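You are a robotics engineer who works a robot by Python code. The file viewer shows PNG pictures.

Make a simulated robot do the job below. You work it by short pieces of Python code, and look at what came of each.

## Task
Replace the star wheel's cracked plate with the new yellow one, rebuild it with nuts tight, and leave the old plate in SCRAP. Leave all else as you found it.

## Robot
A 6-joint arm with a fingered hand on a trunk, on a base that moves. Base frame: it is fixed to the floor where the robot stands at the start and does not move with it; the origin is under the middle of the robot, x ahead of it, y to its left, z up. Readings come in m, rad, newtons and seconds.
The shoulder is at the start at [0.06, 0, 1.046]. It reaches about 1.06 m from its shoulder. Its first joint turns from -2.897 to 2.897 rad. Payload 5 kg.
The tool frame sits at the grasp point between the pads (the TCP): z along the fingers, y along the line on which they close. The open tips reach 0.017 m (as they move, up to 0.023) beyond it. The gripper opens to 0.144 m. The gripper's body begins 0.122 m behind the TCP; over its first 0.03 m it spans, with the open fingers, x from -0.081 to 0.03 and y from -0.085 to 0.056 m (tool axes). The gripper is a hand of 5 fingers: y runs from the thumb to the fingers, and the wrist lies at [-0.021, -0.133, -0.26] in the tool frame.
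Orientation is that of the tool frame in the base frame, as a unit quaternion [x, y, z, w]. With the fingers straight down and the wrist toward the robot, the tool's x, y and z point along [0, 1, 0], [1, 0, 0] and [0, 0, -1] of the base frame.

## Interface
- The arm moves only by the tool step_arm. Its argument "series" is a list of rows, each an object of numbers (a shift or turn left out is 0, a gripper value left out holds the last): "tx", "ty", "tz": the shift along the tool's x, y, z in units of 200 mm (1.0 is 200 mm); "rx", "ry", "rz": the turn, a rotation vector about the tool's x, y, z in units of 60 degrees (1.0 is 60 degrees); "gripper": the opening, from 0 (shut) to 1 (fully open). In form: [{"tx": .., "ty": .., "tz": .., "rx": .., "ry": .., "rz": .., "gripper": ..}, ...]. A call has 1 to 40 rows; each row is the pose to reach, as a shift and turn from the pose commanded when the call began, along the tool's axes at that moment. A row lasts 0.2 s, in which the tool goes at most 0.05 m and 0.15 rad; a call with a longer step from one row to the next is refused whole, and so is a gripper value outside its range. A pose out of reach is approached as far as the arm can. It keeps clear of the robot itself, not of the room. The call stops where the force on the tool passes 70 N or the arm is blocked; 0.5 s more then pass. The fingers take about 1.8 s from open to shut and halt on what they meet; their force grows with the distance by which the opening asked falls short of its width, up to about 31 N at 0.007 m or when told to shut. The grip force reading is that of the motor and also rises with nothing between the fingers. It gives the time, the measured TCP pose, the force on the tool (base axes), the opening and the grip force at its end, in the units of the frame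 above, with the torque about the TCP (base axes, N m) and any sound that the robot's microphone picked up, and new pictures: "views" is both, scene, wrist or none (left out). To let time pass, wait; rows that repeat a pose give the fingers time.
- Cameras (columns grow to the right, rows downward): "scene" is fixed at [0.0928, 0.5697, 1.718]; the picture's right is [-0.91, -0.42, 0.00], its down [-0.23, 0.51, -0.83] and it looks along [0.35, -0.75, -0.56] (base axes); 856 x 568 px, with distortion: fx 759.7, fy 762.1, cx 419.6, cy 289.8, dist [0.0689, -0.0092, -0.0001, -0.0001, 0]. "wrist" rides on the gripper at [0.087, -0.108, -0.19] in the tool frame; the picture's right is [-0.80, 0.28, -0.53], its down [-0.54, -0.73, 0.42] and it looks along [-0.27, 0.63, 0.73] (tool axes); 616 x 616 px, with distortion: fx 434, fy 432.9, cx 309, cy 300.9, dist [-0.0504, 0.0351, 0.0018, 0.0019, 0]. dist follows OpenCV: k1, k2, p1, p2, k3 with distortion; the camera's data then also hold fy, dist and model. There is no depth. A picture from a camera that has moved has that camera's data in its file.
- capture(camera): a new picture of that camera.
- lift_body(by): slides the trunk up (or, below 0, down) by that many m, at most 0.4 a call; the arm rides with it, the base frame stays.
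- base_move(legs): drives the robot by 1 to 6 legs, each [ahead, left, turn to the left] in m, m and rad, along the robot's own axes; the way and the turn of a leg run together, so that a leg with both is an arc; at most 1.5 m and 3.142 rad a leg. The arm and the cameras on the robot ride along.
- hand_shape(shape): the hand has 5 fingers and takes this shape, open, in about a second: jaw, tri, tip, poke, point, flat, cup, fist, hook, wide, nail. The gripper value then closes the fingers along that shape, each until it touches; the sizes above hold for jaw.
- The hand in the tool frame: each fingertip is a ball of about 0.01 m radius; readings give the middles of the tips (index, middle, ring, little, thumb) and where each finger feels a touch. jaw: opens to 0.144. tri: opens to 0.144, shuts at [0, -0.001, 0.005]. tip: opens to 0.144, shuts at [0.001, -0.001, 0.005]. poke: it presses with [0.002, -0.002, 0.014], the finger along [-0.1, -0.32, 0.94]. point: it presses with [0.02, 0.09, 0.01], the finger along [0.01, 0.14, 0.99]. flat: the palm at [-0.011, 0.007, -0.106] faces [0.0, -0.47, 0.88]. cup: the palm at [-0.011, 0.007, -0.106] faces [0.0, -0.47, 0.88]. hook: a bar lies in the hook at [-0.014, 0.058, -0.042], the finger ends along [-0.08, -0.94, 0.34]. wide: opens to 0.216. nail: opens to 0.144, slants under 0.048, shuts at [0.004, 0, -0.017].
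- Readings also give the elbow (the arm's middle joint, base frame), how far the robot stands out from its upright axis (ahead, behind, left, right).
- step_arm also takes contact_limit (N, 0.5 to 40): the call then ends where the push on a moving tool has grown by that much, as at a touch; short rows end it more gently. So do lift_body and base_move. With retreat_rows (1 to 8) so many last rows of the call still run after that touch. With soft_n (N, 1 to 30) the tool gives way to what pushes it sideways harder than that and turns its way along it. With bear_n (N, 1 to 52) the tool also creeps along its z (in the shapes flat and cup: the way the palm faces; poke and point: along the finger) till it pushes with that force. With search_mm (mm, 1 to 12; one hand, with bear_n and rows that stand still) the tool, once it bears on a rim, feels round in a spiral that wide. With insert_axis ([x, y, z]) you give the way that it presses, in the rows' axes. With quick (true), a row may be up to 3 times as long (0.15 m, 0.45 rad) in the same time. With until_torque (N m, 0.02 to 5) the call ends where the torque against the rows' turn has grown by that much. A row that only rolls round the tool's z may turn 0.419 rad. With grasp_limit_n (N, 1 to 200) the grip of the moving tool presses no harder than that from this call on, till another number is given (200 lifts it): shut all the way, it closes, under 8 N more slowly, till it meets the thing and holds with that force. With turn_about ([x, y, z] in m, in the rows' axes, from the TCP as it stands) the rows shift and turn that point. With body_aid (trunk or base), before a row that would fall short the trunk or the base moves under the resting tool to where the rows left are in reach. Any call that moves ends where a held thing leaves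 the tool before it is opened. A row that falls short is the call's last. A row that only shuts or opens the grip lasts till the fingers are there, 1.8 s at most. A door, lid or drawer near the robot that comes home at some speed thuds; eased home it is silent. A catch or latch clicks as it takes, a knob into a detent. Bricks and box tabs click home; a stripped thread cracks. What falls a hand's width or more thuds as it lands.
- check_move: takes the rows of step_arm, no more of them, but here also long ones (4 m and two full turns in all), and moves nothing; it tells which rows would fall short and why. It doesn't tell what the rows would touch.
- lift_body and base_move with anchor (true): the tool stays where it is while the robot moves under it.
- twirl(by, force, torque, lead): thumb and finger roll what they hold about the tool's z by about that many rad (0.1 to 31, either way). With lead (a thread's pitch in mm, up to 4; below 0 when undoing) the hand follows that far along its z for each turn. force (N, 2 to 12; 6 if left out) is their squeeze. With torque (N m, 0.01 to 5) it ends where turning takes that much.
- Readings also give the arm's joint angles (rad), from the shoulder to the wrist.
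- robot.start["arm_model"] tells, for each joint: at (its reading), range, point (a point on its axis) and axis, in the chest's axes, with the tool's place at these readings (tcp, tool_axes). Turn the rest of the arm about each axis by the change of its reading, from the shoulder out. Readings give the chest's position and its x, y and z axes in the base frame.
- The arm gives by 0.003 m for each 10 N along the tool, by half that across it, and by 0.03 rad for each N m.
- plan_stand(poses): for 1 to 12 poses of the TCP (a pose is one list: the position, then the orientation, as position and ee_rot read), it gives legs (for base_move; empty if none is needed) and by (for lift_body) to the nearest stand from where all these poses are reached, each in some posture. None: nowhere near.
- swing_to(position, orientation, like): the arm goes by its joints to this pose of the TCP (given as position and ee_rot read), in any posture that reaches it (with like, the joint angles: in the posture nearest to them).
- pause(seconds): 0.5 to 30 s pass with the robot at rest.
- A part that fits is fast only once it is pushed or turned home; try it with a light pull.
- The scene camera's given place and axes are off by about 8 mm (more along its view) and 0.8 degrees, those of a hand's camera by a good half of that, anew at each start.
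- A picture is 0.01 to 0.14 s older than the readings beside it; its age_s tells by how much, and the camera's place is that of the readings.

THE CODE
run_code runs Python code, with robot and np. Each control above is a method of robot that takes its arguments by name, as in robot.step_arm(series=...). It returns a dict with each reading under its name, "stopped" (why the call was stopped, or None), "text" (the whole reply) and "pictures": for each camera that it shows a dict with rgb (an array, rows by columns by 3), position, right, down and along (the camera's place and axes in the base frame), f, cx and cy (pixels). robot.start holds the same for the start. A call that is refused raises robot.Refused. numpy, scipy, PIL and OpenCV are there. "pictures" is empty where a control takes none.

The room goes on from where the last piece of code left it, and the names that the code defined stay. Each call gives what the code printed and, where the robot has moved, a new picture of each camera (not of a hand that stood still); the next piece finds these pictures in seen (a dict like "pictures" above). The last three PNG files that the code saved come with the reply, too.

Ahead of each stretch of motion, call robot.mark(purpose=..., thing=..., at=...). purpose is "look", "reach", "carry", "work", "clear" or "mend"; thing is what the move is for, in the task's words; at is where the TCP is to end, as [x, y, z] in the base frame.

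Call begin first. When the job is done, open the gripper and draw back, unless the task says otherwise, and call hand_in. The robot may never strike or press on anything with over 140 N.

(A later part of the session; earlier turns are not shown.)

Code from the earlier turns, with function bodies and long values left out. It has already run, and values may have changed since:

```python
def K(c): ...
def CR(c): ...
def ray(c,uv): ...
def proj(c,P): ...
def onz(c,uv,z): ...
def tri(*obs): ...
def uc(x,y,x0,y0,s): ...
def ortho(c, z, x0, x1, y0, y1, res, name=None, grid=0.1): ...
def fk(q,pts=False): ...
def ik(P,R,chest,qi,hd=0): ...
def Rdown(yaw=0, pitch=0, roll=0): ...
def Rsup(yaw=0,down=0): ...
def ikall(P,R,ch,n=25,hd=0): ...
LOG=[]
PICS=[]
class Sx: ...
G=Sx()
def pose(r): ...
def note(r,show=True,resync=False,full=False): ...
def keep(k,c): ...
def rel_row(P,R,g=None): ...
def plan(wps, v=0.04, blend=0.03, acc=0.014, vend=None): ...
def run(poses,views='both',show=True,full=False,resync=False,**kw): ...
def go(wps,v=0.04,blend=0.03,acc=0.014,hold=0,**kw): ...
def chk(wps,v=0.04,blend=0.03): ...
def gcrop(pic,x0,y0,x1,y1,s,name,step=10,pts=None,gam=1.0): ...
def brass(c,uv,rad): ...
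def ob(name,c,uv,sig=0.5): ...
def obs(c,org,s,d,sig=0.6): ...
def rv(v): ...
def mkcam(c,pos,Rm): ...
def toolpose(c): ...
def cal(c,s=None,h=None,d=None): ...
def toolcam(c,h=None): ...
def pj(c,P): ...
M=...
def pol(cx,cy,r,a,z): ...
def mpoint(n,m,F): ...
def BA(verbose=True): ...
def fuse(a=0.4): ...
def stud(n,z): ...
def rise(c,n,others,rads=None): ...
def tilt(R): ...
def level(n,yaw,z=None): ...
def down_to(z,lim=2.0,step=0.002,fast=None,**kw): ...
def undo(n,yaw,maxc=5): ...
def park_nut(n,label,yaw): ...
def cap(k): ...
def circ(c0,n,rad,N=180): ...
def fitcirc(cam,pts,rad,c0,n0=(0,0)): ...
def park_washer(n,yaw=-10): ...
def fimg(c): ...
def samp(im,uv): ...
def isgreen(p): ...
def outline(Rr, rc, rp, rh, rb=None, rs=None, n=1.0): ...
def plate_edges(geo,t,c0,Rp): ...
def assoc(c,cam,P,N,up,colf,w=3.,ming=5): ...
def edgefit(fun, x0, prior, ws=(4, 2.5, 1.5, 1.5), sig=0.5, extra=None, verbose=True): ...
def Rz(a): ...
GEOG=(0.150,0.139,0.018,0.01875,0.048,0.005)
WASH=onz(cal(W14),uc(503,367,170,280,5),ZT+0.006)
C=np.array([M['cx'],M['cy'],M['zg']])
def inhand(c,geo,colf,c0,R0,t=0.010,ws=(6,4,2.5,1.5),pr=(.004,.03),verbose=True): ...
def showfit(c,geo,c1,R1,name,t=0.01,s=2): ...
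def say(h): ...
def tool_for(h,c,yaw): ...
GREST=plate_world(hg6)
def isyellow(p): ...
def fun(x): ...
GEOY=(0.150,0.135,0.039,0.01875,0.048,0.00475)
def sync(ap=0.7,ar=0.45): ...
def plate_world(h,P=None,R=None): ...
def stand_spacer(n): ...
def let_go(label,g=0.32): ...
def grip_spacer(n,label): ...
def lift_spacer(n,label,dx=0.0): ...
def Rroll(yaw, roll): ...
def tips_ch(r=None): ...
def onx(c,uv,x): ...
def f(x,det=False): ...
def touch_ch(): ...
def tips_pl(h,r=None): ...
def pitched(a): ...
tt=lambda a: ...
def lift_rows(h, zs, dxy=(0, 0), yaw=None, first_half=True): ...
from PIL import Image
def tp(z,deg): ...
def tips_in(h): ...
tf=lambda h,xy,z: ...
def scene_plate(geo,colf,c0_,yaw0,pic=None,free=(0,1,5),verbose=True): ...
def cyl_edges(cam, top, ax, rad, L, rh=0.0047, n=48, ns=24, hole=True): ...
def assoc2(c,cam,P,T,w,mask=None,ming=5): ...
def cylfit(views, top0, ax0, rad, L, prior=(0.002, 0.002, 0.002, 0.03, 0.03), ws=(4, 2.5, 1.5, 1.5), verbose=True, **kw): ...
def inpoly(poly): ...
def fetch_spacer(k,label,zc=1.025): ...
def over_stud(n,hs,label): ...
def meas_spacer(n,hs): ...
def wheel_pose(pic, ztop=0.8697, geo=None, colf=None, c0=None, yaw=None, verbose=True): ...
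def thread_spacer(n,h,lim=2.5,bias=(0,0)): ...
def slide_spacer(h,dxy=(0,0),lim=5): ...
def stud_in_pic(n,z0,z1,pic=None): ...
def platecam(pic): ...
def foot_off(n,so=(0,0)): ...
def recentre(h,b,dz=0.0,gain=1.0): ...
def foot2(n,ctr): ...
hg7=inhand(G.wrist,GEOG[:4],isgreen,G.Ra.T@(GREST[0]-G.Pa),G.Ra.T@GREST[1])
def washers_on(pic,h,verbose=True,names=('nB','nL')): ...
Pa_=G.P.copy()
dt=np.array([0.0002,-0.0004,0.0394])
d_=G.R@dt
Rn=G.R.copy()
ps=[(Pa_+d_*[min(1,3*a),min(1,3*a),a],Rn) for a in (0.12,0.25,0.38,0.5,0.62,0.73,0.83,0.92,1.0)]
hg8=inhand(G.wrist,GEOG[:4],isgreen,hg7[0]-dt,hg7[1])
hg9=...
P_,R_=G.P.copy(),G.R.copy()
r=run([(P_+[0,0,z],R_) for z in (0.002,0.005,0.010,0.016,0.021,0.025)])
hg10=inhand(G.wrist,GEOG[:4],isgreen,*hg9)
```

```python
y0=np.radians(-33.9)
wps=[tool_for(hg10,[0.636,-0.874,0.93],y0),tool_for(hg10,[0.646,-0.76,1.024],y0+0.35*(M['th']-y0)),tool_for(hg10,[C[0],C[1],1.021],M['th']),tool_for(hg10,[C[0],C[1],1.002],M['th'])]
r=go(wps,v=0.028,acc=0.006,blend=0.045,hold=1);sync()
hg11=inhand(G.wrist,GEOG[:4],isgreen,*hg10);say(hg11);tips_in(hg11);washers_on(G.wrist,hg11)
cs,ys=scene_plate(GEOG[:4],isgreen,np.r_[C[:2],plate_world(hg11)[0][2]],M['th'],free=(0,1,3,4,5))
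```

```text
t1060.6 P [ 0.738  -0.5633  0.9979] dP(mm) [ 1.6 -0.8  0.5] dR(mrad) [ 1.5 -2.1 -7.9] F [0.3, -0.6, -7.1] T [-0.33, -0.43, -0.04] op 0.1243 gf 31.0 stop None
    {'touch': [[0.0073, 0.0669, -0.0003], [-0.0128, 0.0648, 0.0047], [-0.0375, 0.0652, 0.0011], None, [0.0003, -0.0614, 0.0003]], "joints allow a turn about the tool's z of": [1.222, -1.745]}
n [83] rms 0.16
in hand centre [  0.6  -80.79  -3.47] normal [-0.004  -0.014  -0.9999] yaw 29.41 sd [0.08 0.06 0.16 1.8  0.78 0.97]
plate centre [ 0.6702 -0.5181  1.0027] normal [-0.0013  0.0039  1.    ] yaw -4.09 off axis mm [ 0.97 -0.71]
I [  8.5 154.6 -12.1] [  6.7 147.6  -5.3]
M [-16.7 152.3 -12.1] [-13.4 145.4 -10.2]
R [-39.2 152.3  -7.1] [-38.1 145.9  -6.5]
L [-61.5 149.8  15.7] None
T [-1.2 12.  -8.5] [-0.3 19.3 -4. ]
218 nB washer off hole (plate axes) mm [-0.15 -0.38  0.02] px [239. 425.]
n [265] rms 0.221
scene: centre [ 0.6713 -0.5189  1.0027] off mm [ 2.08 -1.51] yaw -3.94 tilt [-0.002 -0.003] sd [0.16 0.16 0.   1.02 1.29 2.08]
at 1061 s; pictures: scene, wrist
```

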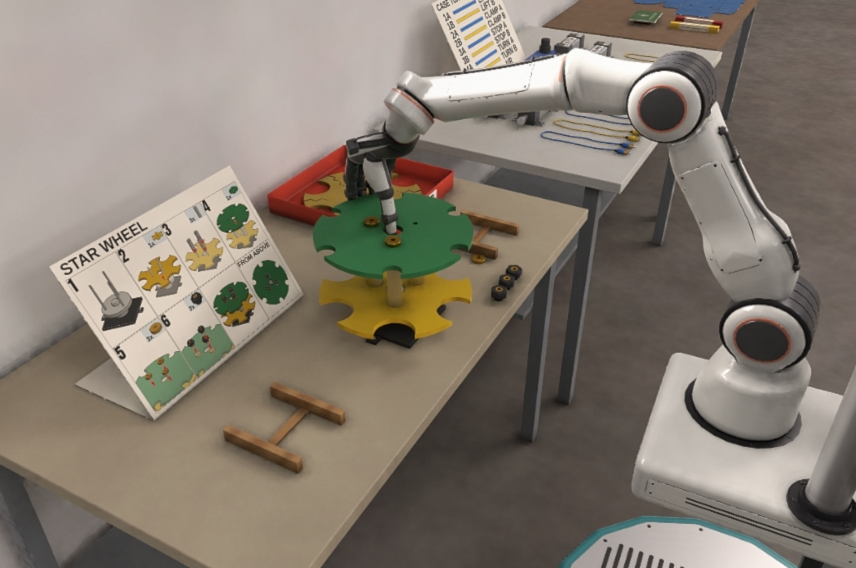

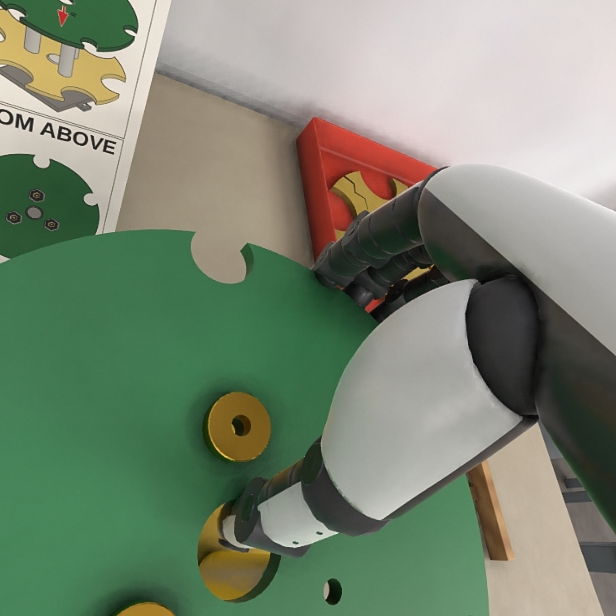

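```python
for p in PICS:
    if p['cam']=='scene' and abs(p['P'][0]-0.738)<0.003 and abs(p['P'][1]+0.563)<0.004 and p['id']<100:
        z={0.966:0.9698}.get(round(p['P'][2],3),None)
        z=0.9698 if (p['P'][2]<0.968 or p['tips'][0][1]>0.08) else p['P'][2]+0.0035
        print(p['id'],p['P'],z,end=' ');scene_plate(GEOG[:4],isgreen,np.r_[C[:2],z],M['th'],pic=p,free=(0,1,3,4,5),verbose=False)
p=[p for p in PICS if p['cam']=='scene' and abs(p['P'][2]-0.980)<0.0005 and abs(p['P'][0]-0.6963)<0.001][0]
scene_plate(GEOY[:4],isyellow,np.r_[C[:2],0.9809],M['th'],pic=p,free=(0,1,3,4,5),verbose=False)
```

```text
55 [ 0.74   -0.5643  0.9927] 0.9698 scene: centre [ 0.67   -0.5178  0.9698] off mm [ 0.72 -0.41] yaw -3.78 tilt [ 0.0016 -0.0015] sd [0.15 0.15 0.   1.05 1.31 2.03]
57 [ 0.7382 -0.5639  0.966 ] 0.9698 scene: centre [ 0.6701 -0.5179  0.9698] off mm [ 0.81 -0.48] yaw -3.79 tilt [ 0.001  -0.0019] sd [0.15 0.16 0.   1.06 1.32 2.  ]
59 [ 0.7382 -0.5639  0.9659] 0.9698 scene: centre [ 0.6699 -0.5179  0.9698] off mm [ 0.67 -0.47] yaw -3.79 tilt [ 0.0013 -0.0017] sd [0.15 0.16 0.   1.07 1.35 2.05]
62 [ 0.7377 -0.5638  0.973 ] 0.9764999999999999 scene: centre [ 0.6686 -0.5139  0.9765] off mm [-0.7   3.48] yaw -4.21 tilt [-0.0122 -0.0192] sd [0.16 0.16 0.   1.09 1.4  2.08]
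64 [ 0.7383 -0.5615  1.0066] 1.0101 scene: centre [ 0.6716 -0.5199  1.0101] off mm [ 2.31 -2.46] yaw -3.79 tilt [0.0155 0.008 ] sd [0.16 0.16 0.   1.   1.32 2.15]
scene: centre [ 0.6695 -0.5171  0.9809] off mm [0.2  0.34] yaw -4.14 tilt [-0.0185 -0.0069] sd [0.14 0.15 0.   1.06 1.4  1.91]
at 1061 s; pictures: none, as the robot has not moved
```

```python
zc=plate_world(hg11)[0][2]
P_,R_=G.P+[-0.00115,0.00085,0],G.R.copy()
zs=[1.001,0.999,0.997,0.995,0.993,0.990,0.987,0.9855,0.984]
r=run([(P_+[0,0,z-zc],R_) for z in zs],contact_limit=4);sync()
hg12=inhand(G.wrist,GEOG[:4],isgreen,*hg11);say(hg12);washers_on(G.wrist,hg12)
cs,ys=scene_plate(GEOG[:4],isgreen,np.r_[C[:2],plate_world(hg12)[0][2]],M['th'],free=(0,1,3,4,5))
gcrop(G.wrist,100,385,360,616,5,'w.png')
gcrop(G.scene,350,200,440,260,12,'s.png')
```

```text
t1062.7 P [ 0.7357 -0.5614  0.9777] dP(mm) [-0.1  0.7 -1.7] dR(mrad) [ 0.8 -1.6 -4.7] F [-0.4, 0.6, -6.9] T [-0.35, -0.45, -0.01] op 0.1243 gf 31.6 stop None
    {'touch': [[0.0068, 0.0671, 0.0], [-0.0134, 0.065, 0.0038], [-0.0371, 0.0647, 0.0011], None, [-0.0001, -0.0606, 0.0004]], "joints allow a turn about the tool's z of": [1.222, -1.745]}
n [82] rms 0.172
in hand centre [  0.35 -80.74  -3.44] normal [-0.0033 -0.0131 -0.9999] yaw 29.48 sd [0.08 0.07 0.15 1.73 0.79 0.96]
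plate centre [ 0.6689 -0.5173  0.9825] normal [-0.0004  0.004   1.    ] yaw -3.94 off axis mm [-0.33  0.11]
220 nB washer off hole (plate axes) mm [-0.19 -0.35  0.02] px [239. 425.]
n [272] rms 0.203
scene: centre [ 0.6702 -0.5196  0.9825] off mm [ 0.94 -2.22] yaw -3.78 tilt [-0.0037 -0.0035] sd [0.15 0.15 0.   1.02 1.29 1.95]
at 1063 s; pictures: scene, wrist, w.png, s.png
```

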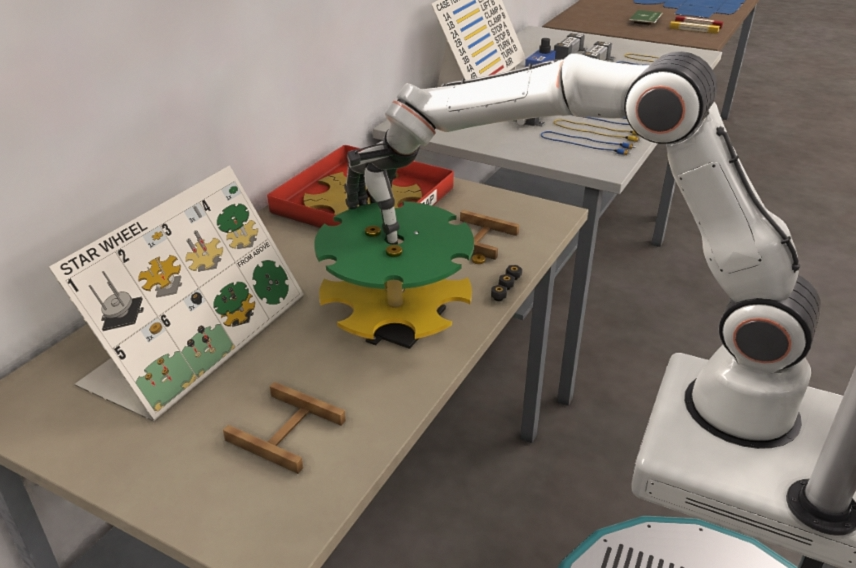

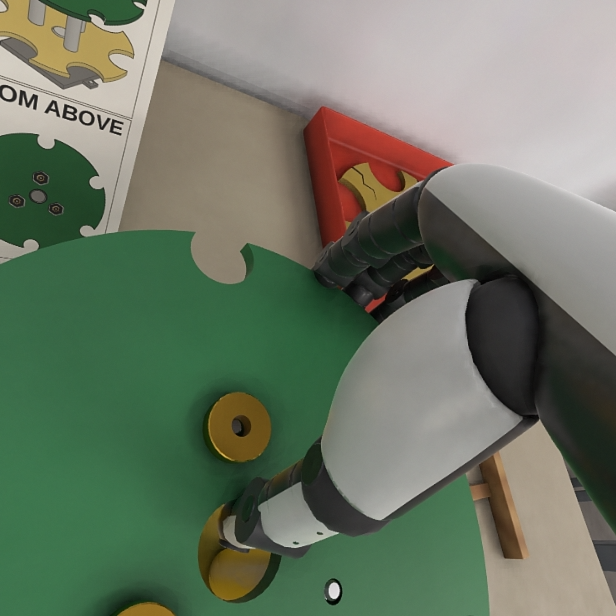

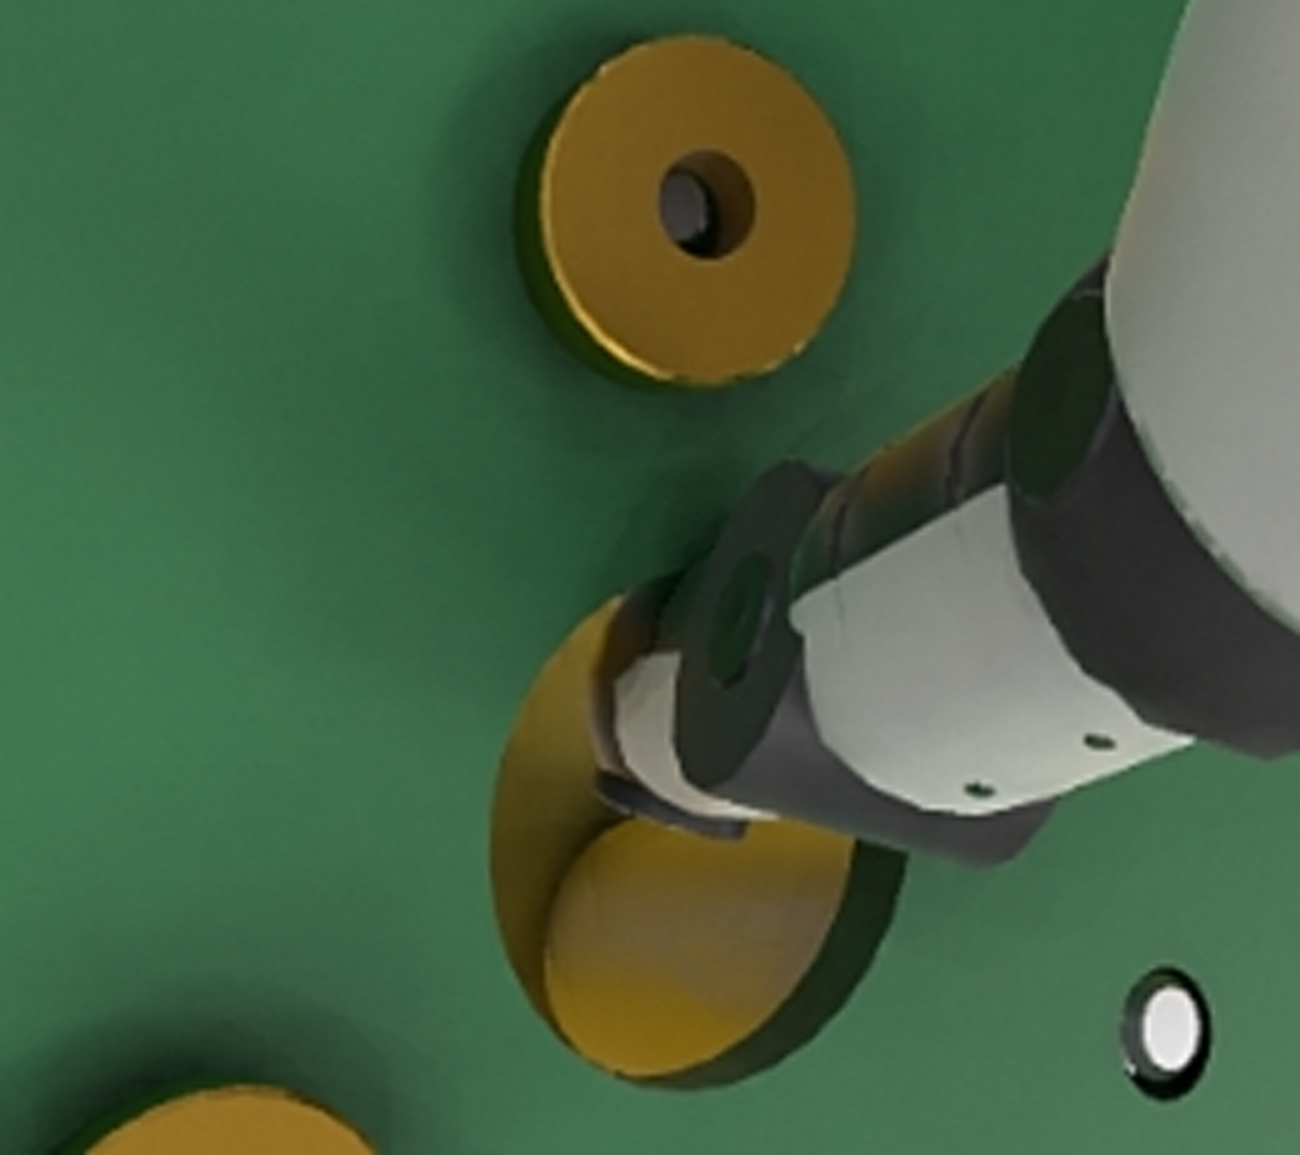

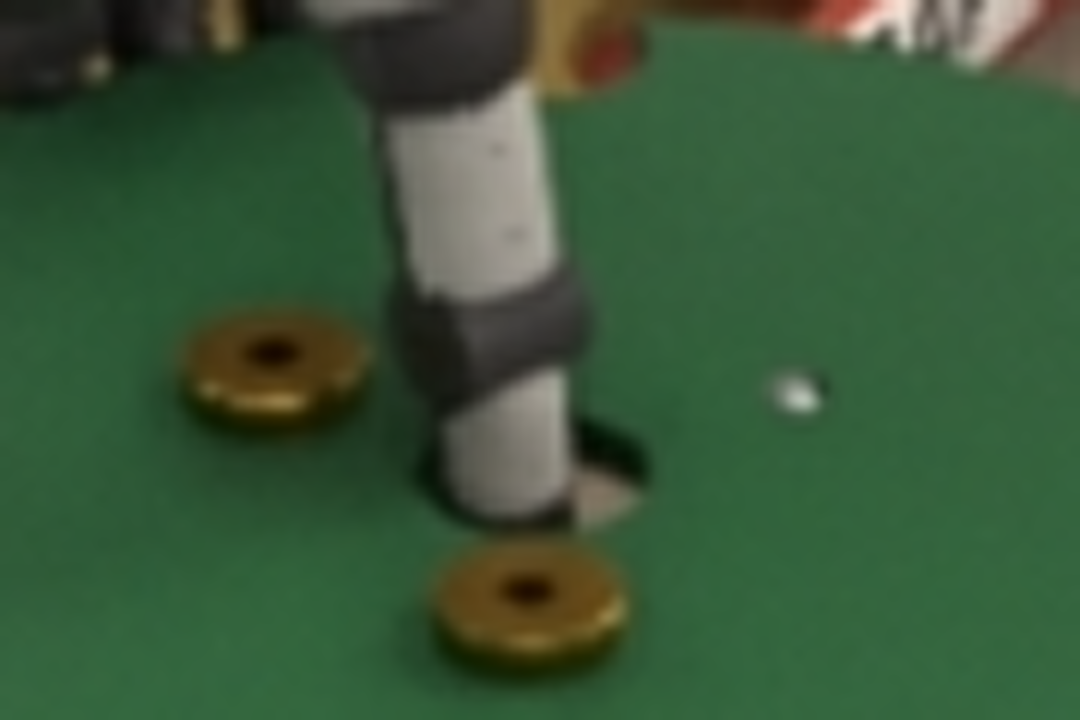

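```python
zc=0.9835
P_,R_=G.P+[0.0005,0.0001,0],G.R.copy()
zs=[0.9832,0.982,0.980,0.978,0.976,0.974,0.972,0.9705,0.969,0.9678,0.9666]
r=run([(P_+[0,0,z-zc],R_) for z in zs],contact_limit=6);sync()
hg13=inhand(G.wrist,GEOG[:4],isgreen,*hg12);say(hg13);washers_on(G.wrist,hg13)
gcrop(G.wrist,100,385,360,616,5,'w.png')
gcrop(G.scene,350,205,440,265,12,'s.png')
```

```text
t1065.1 P [ 0.7381 -0.5617  0.9647] dP(mm) [1.6 0.3 3. ] dR(mrad) [ 3.   2.5 -3.5] F [-0.5, -1.6, -2.7] T [-0.28, -0.3, 0.03] op 0.123 gf 31.6 stop None
    {'touch': [[0.0074, 0.0668, 0.0023], [-0.0125, 0.0649, 0.004], [-0.0372, 0.0643, 0.0001], None, [-0.0004, -0.0625, 0.0001]], "joints allow a turn about the tool's z of": [1.222, -1.745]}
n [82] rms 0.17
in hand centre [  0.35 -81.17  -3.88] normal [-0.006  -0.0127 -0.9999] yaw 29.43 sd [0.08 0.06 0.17 1.81 0.81 1.  ]
plate centre [ 0.6706 -0.517   0.9693] normal [ 0.0009 -0.0009  1.    ] yaw -4.01 off axis mm [1.39 0.36]
222 nB washer off hole (plate axes) mm [-0.18 -0.25  0.01] px [240. 426.]
at 1065 s; pictures: scene, wrist, w.png, s.png
```

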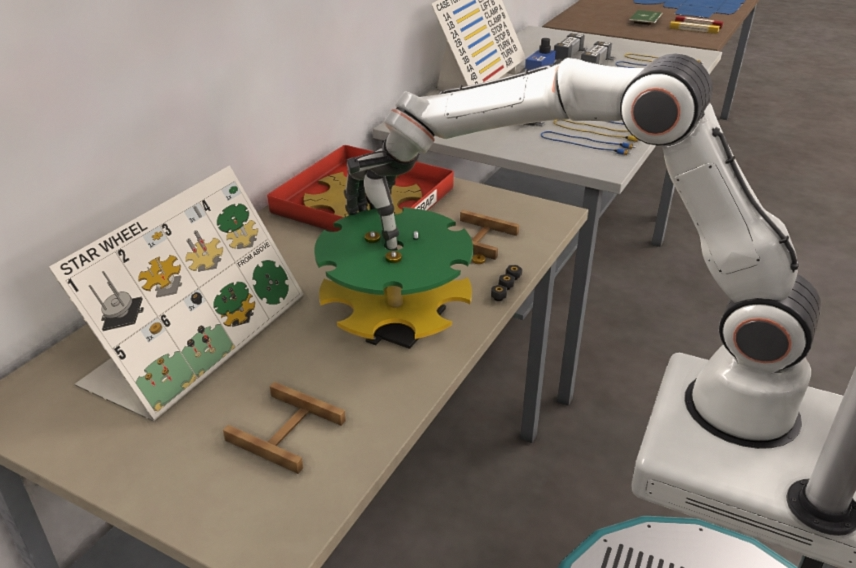

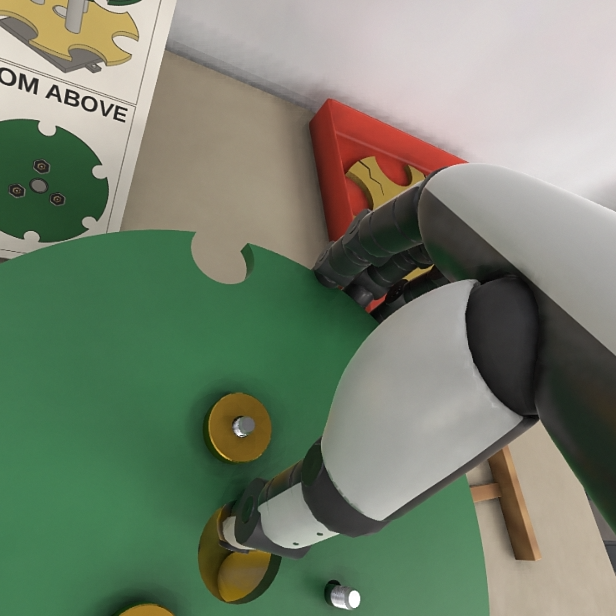

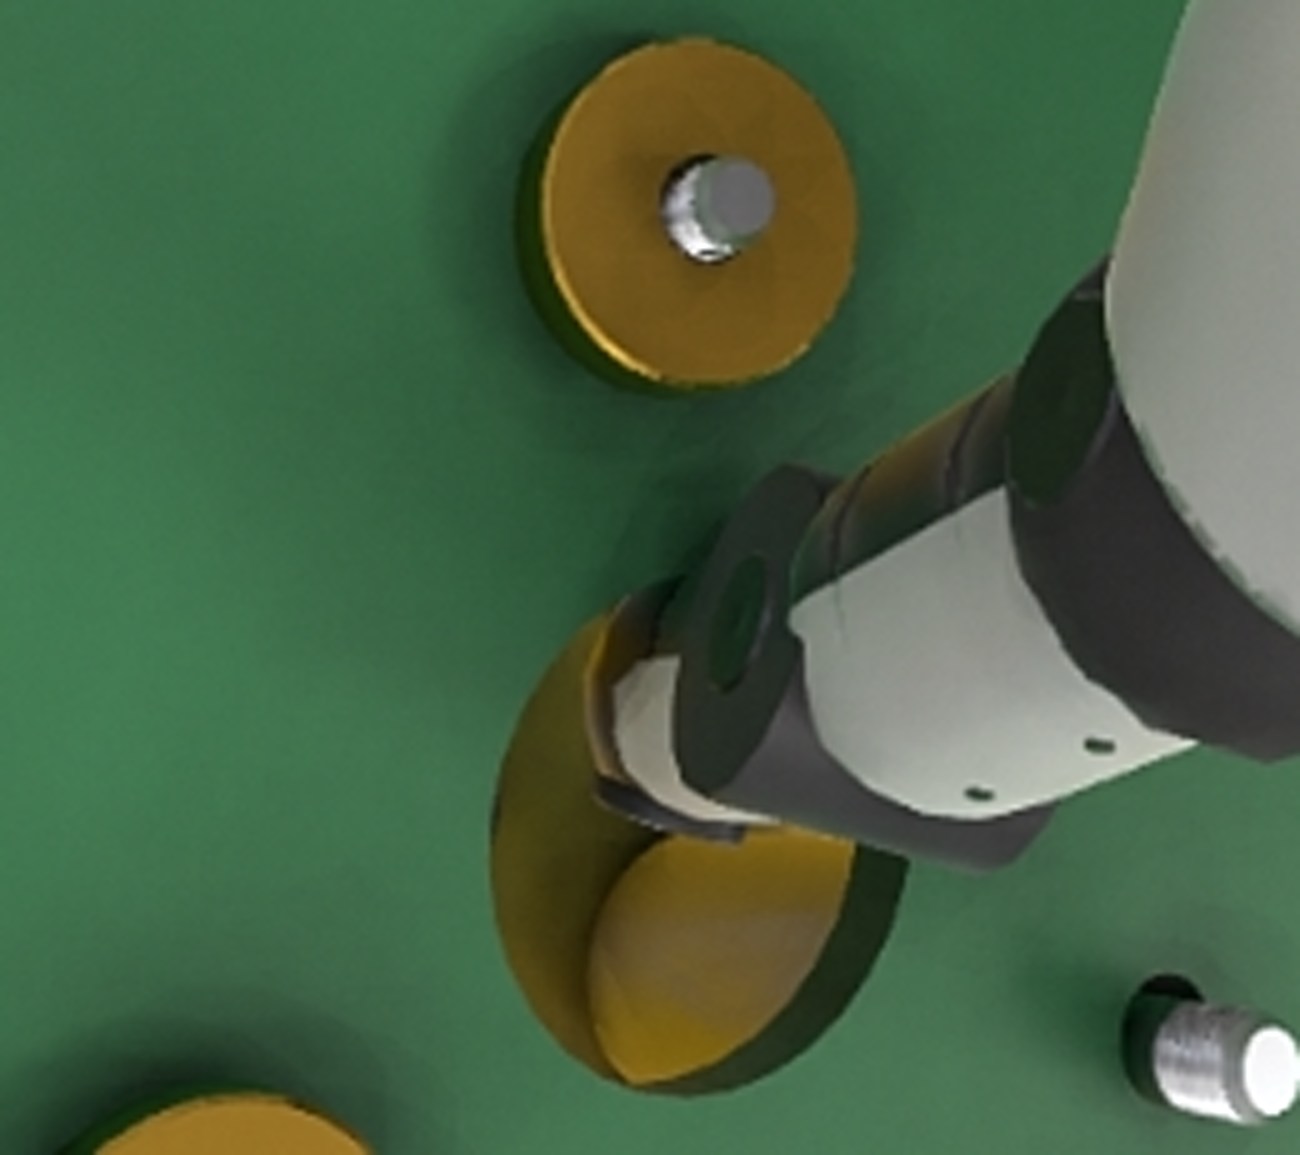

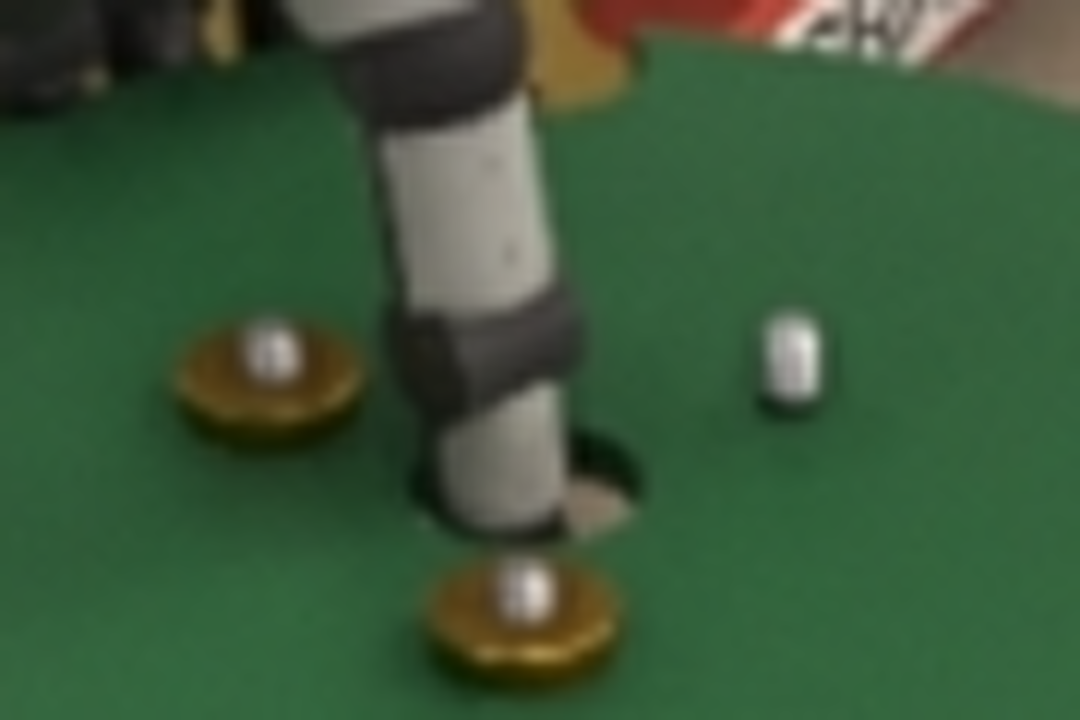

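```python
robot.mark(purpose='clear',thing='green plate',at=[float(v) for v in G.P+[0,0,0.06]])
G.P=G.P+[0,0,0.002]
r=robot.step_arm(series=[dict(tz=-0.01,gripper=0.86),dict(tz=-0.01,gripper=1.0)],views='both');G.g=1.0;note(r);sync()
hg14=inhand(G.wrist,GEOG[:4],isgreen,*hg13);say(hg14)
for i in range(26,43):
    l=LOG[i];print(i,l['clock'],l.get('shape'),l['position'],l['ft_force'],l['opening'],l['grip_force'],np.round(np.array(l['fingertips'])[[0,1,4]]*1e3,1).tolist(),l.get('touch'),(l.get('stopped') or '')[:60])
print([(p['id'],tuple(p['P'])) for p in PICS if p['cam']=='wrist' and 25<p['id']<56])
```

```text
t1070.4 P [ 0.7359 -0.5624  0.9639] dP(mm) [-1.7 -0.4 -1.6] dR(mrad) [ 1.7  1.6 -2.7] F [-0.9, -0.1, -1.3] T [0.01, -0.02, -0.02] op 0.1367 gf 0.0 stop None
    {"joints allow a turn about the tool's z of": [1.222, -1.745]}
n [86] rms 0.136
in hand centre [  0.45 -81.75  -4.05] normal [-0.0069 -0.0149 -0.9999] yaw 29.45 sd [0.07 0.05 0.14 1.6  0.79 0.96]
plate centre [ 0.6685 -0.5172  0.9693] normal [-0.0004 -0.0007  1.    ] yaw -4.05 off axis mm [-0.8  0.2]
26 622.5 tip [0.7176, -0.5206, 1.002] [0.6, 0.0, -0.6] 0.0394 0.0 [[0.1, 30.6, 6.0], [-12.3, -6.1, -67.2], [-0.2, -30.4, 3.5]] None 
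27 696.3 tip [0.717, -0.521, 1.003] [0.6, 0.7, 0.1] 0.0374 0.0 [[0.1, 30.6, 6.0], [-12.0, -4.8, -66.4], [-0.2, -30.4, 3.5]] None 
28 767.2 tip [0.7174, -0.5197, 1.0107] [-0.2, 0.3, 0.7] 0.0241 8.2 [[1.1, 23.4, 6.0], [-12.2, -2.3, -83.8], [-0.5, -25.3, 4.8]] [[0.0005, 0.0146, 0.0059], None, None, None, [0.0003, -0.0163, 0.0056]] it has come off its thread and is still held
29 771.9 tip [0.5059, -0.667, 0.8362] [-0.2, -0.4, -0.6] 0.0228 5.8 [[-0.2, 23.4, 5.5], [-12.2, -2.3, -83.8], [-0.5, -25.3, 4.8]] [[0.0007, 0.0154, 0.0064], None, None, None, [-0.0004, -0.0164, 0.0054]] 
30 774.2 tip [0.5059, -0.6659, 0.8214] [-0.3, 0.0, 0.4] 0.0228 6.0 [[-0.2, 23.4, 5.5], [-12.2, -2.3, -83.8], [-0.5, -25.3, 4.8]] [[0.0021, 0.0156, 0.0055], None, None, None, [-0.0001, -0.0164, 0.0045]] stopped in row 9: the force on the tool changed by as much a
31 775.9 tip [0.506, -0.666, 0.8213] [0.7, -0.6, -0.4] 0.0474 0.1 [[0.0, 34.0, 6.1], [-12.6, -4.6, -68.8], [0.2, -34.9, 4.7]] None 
32 779.6 tip [0.6397, -0.5585, 1.0412] [0.0, -0.2, 1.0] 0.0474 0.1 [[0.0, 34.0, 6.1], [-11.9, -6.1, -67.2], [0.2, -34.9, 4.7]] None 
33 780.5 nail [0.6397, -0.5585, 1.041] [-0.2, -0.2, -0.4] 0.1417 0.0 [[0.5, 79.6, 4.2], [-11.9, -6.1, -67.2], [-0.1, -80.8, 3.1]] None 
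34 782.0 nail [0.6444, -0.5564, 1.0053] [-0.7, 0.0, -0.5] 0.0698 0.1 [[1.1, 38.4, -4.2], [-13.0, -5.1, -66.3], [-0.3, -48.4, 4.3]] None 
35 784.1 nail [0.6415, -0.5568, 0.9775] [0.5, -0.7, 0.4] 0.0394 0.1 [[2.7, 30.5, -15.9], [-13.0, -4.7, -67.4], [3.7, -32.2, -18.2]] None 
36 786.2 nail [0.6435, -0.5604, 0.9648] [0.2, 0.1, 1.5] 0.0395 0.1 [[2.7, 30.5, -15.9], [-13.0, -4.7, -67.4], [3.7, -32.2, -18.2]] [[0.008, 0.0256, -0.005], None, None, None, None] stopped in row 8: the force on the tool changed by as much a
37 788.1 nail [0.6429, -0.5604, 0.9637] [1.2, -0.8, 3.1] 0.0233 5.0 [[3.4, 20.2, -15.9], [-12.6, -5.5, -77.8], [2.8, -23.9, -19.2]] [[0.0063, 0.012, -0.0129], None, None, None, [0.0009, -0.0161, -0.0142]] 
38 789.7 nail [0.6423, -0.5584, 0.9978] [-0.5, 0.2, 0.0] 0.0207 2.9 [[4.6, 19.5, -16.3], [-12.5, -5.6, -77.2], [3.3, -23.5, -17.5]] [[-0.0014, 0.013, -0.0067], None, None, None, [-0.0015, -0.0156, -0.0066]] 
39 792.0 nail [0.5752, -0.7268, 0.9958] [0.4, -0.1, -0.1] 0.0063 0.1 [[5.5, 11.9, -14.6], [-12.2, -4.5, -68.5], [3.2, -16.7, -17.4]] None stopped in row 10: the held thing left the tool; the command
40 794.0 nail [0.5755, -0.7266, 0.9958] [-0.4, 0.4, 0.8] 0.0 4.6 [[6.4, 6.4, -15.9], [-12.4, -4.0, -81.0], [3.0, -10.2, -18.1]] None 
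41 796.9 nail [0.5802, -0.792, 0.8525] [0.2, 0.4, 1.2] 0.0803 0.1 [[0.1, 49.0, 5.4], [-12.8, -4.5, -66.6], [0.5, -51.8, 5.9]] None 
42 800.8 nail [0.5583, -0.788, 0.8603] [-1.0, -0.2, -0.5] 0.0804 0.0 [[0.1, 49.0, 5.4], [-12.8, -4.5, -66.6], [0.5, -51.8, 5.9]] None 
[(26, (np.float64(0.506), np.float64(-0.7105), np.float64(0.8238))), (28, (np.float64(0.7168), np.float64(-0.5195), np.float64(1.0268))), (29, (np.float64(0.7174), np.float64(-0.5197), np.float64(1.0107))), (31, (np.float64(0.5059), np.float64(-0.667), np.float64(0.8362))), (33, (np.float64(0.5059), np.float64(-0.6659), np.float64(0.8214))), (35, (np.float64(0.6444), np.float64(-0.5564), np.float64(1.0053))), (36, (np.float64(0.6444), np.float64(-0.5564), np.float64(1.0053))), (39, (np.float64(0.6415), np.float64(-0.5568), np.float64(0.9775))), (41, (np.float64(0.6429), np.float64(-0.5604), np.float64(0.9637))), (43, (np.float64(0.6423), np.float64(-0.5584), np.float64(0.9978))), (45, (np.float64(0.5752), np.float64(-0.7268), np.float64(0.9958))), (46, (np.float64(0.5755), np.float64(-0.7266), np.float64(0.9958))), (48, (np.float64(0.5755), np.float64(-0.7266), np.float64(0.9958))), (51, (np.float64(0.5802), np.float64(-0.792), np.float64(0.8525))), (53, (np.float64(0.5583), np.float64(-0.788), np.float64(0.8603))), (54, (np.float64(0.5583), np.float64(-0.788), np.float64(0.8603)))]
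at 1071 s; pictures: scene, wrist
```

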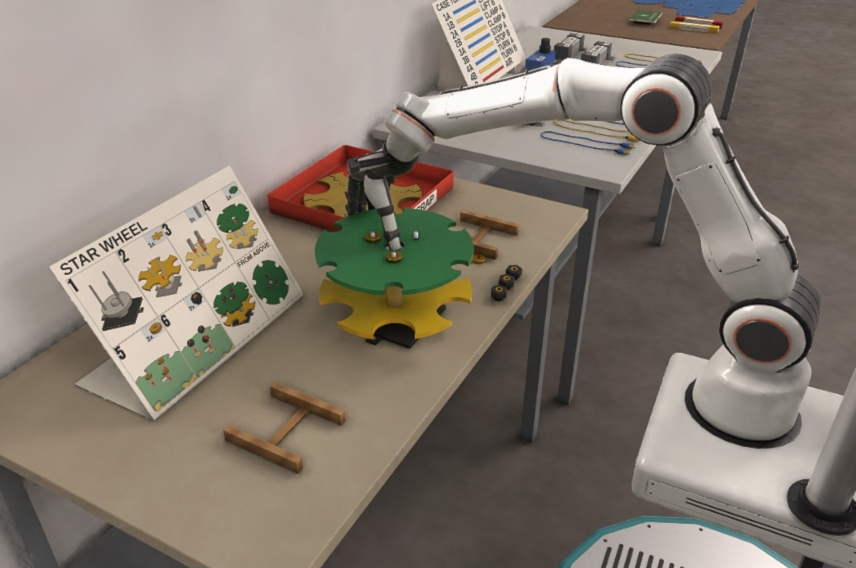

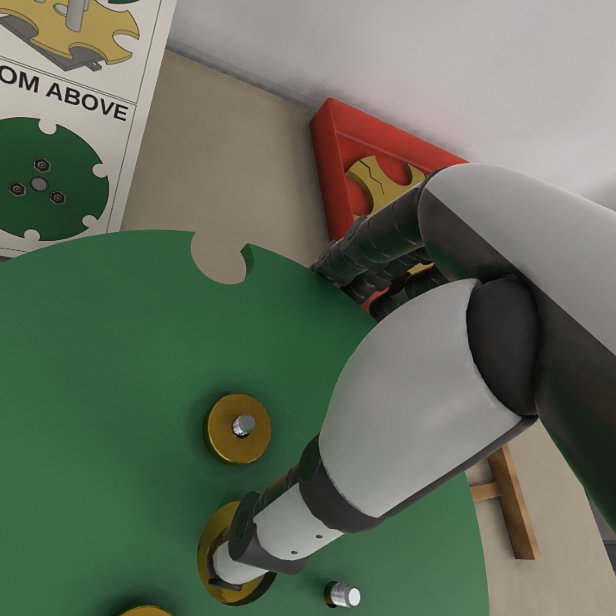

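```python
ims=[]
for i in (39,41,43):
    gcrop(PICS[i],230,300,380,450,4,'t.png');ims.append(np.array(Image.open('t.png')))
Image.fromarray(np.hstack(ims)).save('w.png')
sc=cap('scene');gcrop(sc,440,195,540,305,10,'s.png',pts=pj(cal(sc),circ(WASH,np.array([0,0,1.]),0.015,24)))
Image.fromarray(PICS[54]['rgb']).resize((1232,1232),Image.LANCZOS).save('w2.png');print(WASH)
```

```text
[ 0.5988 -0.7858  0.8055]
at 1073 s; pictures: w.png, s.png, w2.png
```

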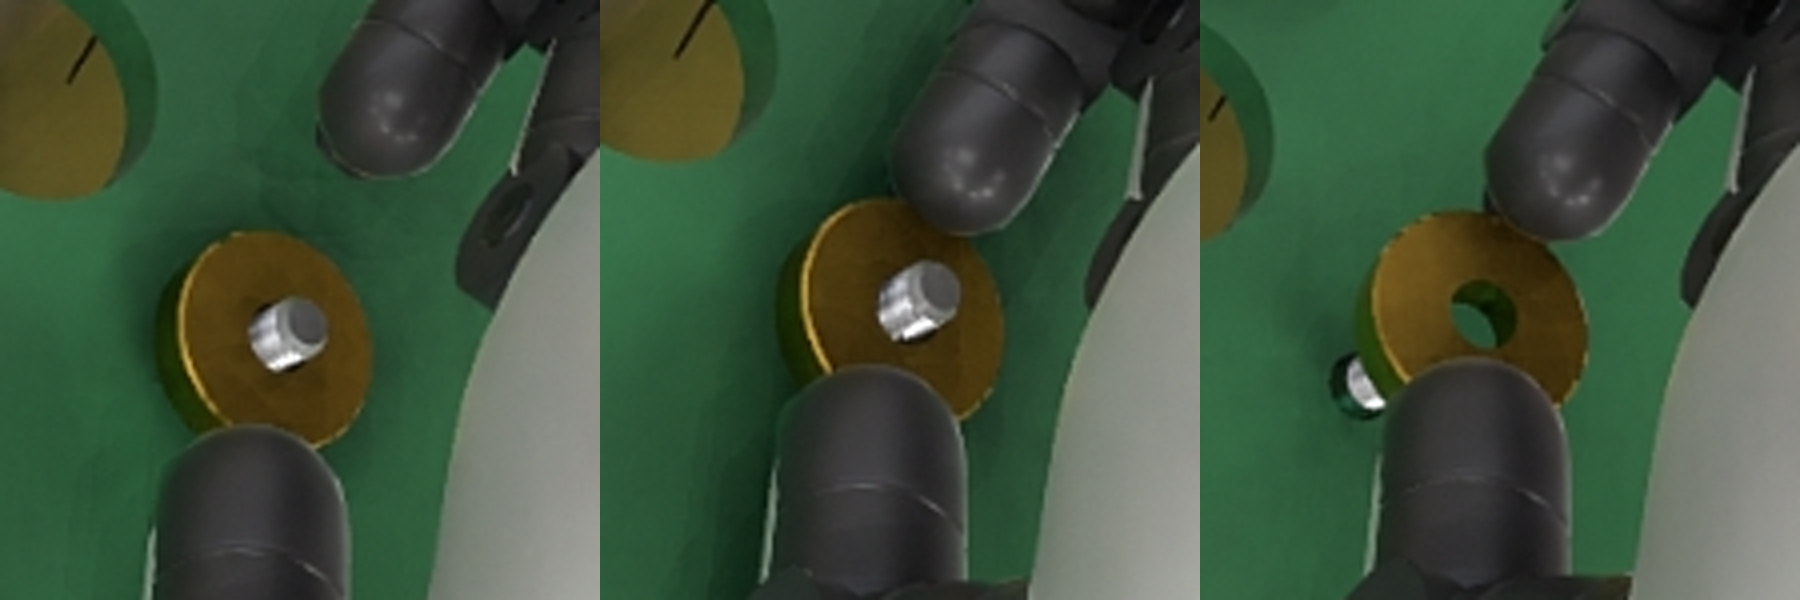

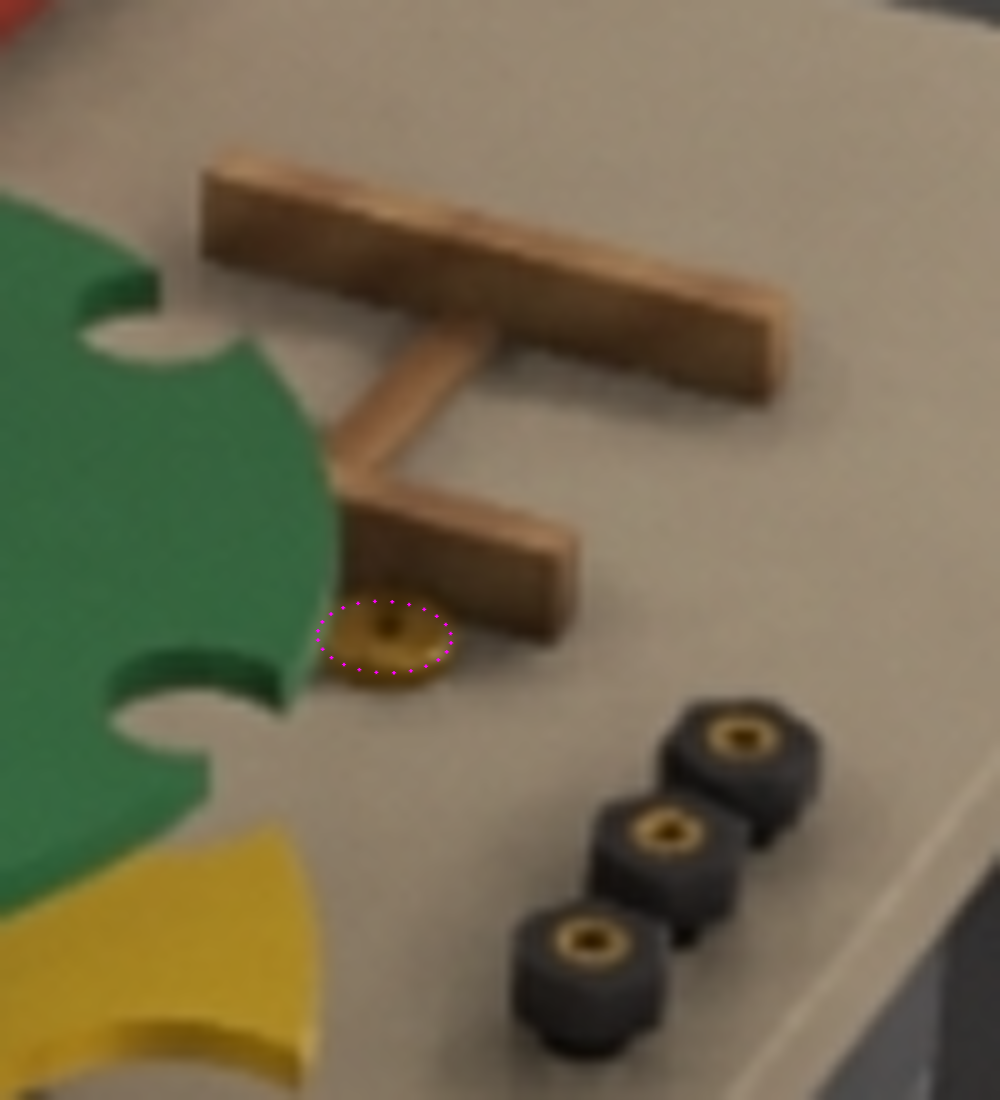

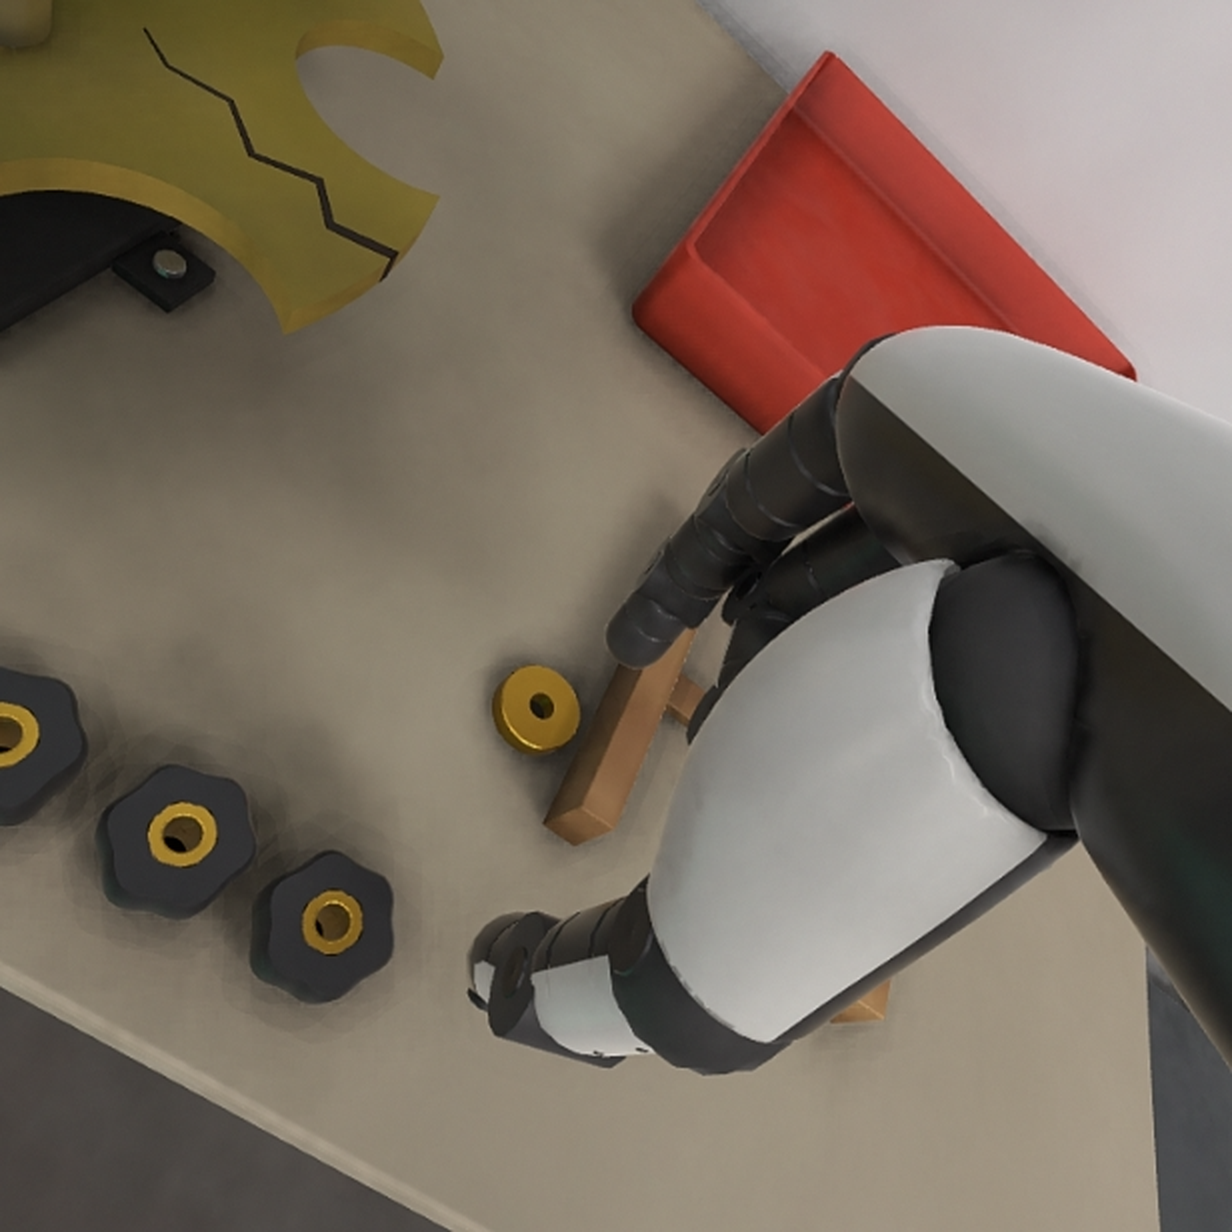

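```python
up=np.array([0,0,1.])
for L_ in (0.006,0.007,0.008,0.009):
    print(L_,end=' ')
    t_,a_=cylfit([(PICS[54],cal(PICS[54]),None),(sc,cal(sc),None)],np.r_[WASH[:2],0.7995+L_],up,0.0147,L_,prior=(.003,.003,.002,.001,.001),ws=(3,2,1.5),ns=0)
p=PICS[39]
for L_ in (0.006,0.007,0.008,0.009):
    print(L_,end=' ')
    t2,a2=cylfit([(p,cal(p),None)],stud('nR',0.9698+L_),up,0.0147,L_,prior=(.003,.003,.002,.01,.01),ws=(3,2,1.5),ns=0,hole=False)
t_,a_=cylfit([(PICS[54],cal(PICS[54]),None),(sc,cal(sc),None)],np.r_[WASH[:2],0.8075],up,0.0147,0.008,prior=(.003,.003,.0005,.001,.001),ws=(3,2,1.5),ns=0);WASH2=t_
cm=cal(PICS[54])
gcrop(PICS[54],230,300,370,440,8,'w.png',pts=pj(cm,cyl_edges(cm,t_,a_,0.0147,0.008,ns=0)[0]))
print('rail corners',onz(cm,(544/2,823/2),0.7995),onz(cm,(578/2,806/2),0.824),onz(cm,(614/2,826/2),0.824),onz(cm,(648/2,668/2),0.824))
```

```text
0.006 n [88, 76] rms 0.408 top [ 597.95 -785.3   807.1 ] axis [-0.0002  0.0001  1.    ] bottom [ 597.95 -785.3   801.1 ] sd [0.22 0.14 0.33 1.   1.  ]
0.007 n [90, 71] rms 0.327 top [ 597.56 -785.1   807.71] axis [-0.0002  0.0001  1.    ] bottom [ 597.56 -785.1   800.71] sd [0.2  0.13 0.31 1.   1.  ]
0.008 n [89, 73] rms 0.313 top [ 597.73 -785.19  807.77] axis [-0. -0.  1.] bottom [ 597.73 -785.19  799.77] sd [0.2  0.12 0.31 1.   1.  ]
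0.009 n [91, 74] rms 0.365 top [ 597.77 -785.24  807.81] axis [-0. -0.  1.] bottom [ 597.77 -785.24  798.81] sd [0.21 0.13 0.33 1.   1.  ]
0.006 n [57] rms 0.321 top [ 640.52 -555.21  980.73] axis [0.0015 0.0036 1.    ] bottom [ 640.51 -555.23  974.73] sd [0.38 0.37 0.73 8.05 8.1 ]
0.007 n [58] rms 0.25 top [ 641.12 -555.8   979.72] axis [0.0005 0.008  1.    ] bottom [ 641.11 -555.85  972.72] sd [0.36 0.35 0.71 7.89 8.07]
0.008 n [59] rms 0.342 top [ 641.66 -556.37  978.75] axis [-0.0014  0.0127  0.9999] bottom [ 641.67 -556.47  970.75] sd [0.41 0.39 0.78 8.12 8.33]
0.009 n [52] rms 0.344 top [ 641.05 -555.82  979.76] axis [0.0002 0.0095 1.    ] bottom [ 641.05 -555.91  970.76] sd [0.4  0.4  0.77 8.05 8.16]
n [89, 72] rms 0.313 top [ 597.78 -785.22  807.68] axis [-0. -0.  1.] bottom [ 597.78 -785.22  799.68] sd [0.17 0.11 0.27 1.   1.  ]
rail corners [ 0.5659 -0.805   0.7995] [ 0.5649 -0.8037  0.824 ] [ 0.5655 -0.8173  0.824 ] [ 0.6239 -0.8103  0.824 ]
at 1073 s; pictures: w.png
```

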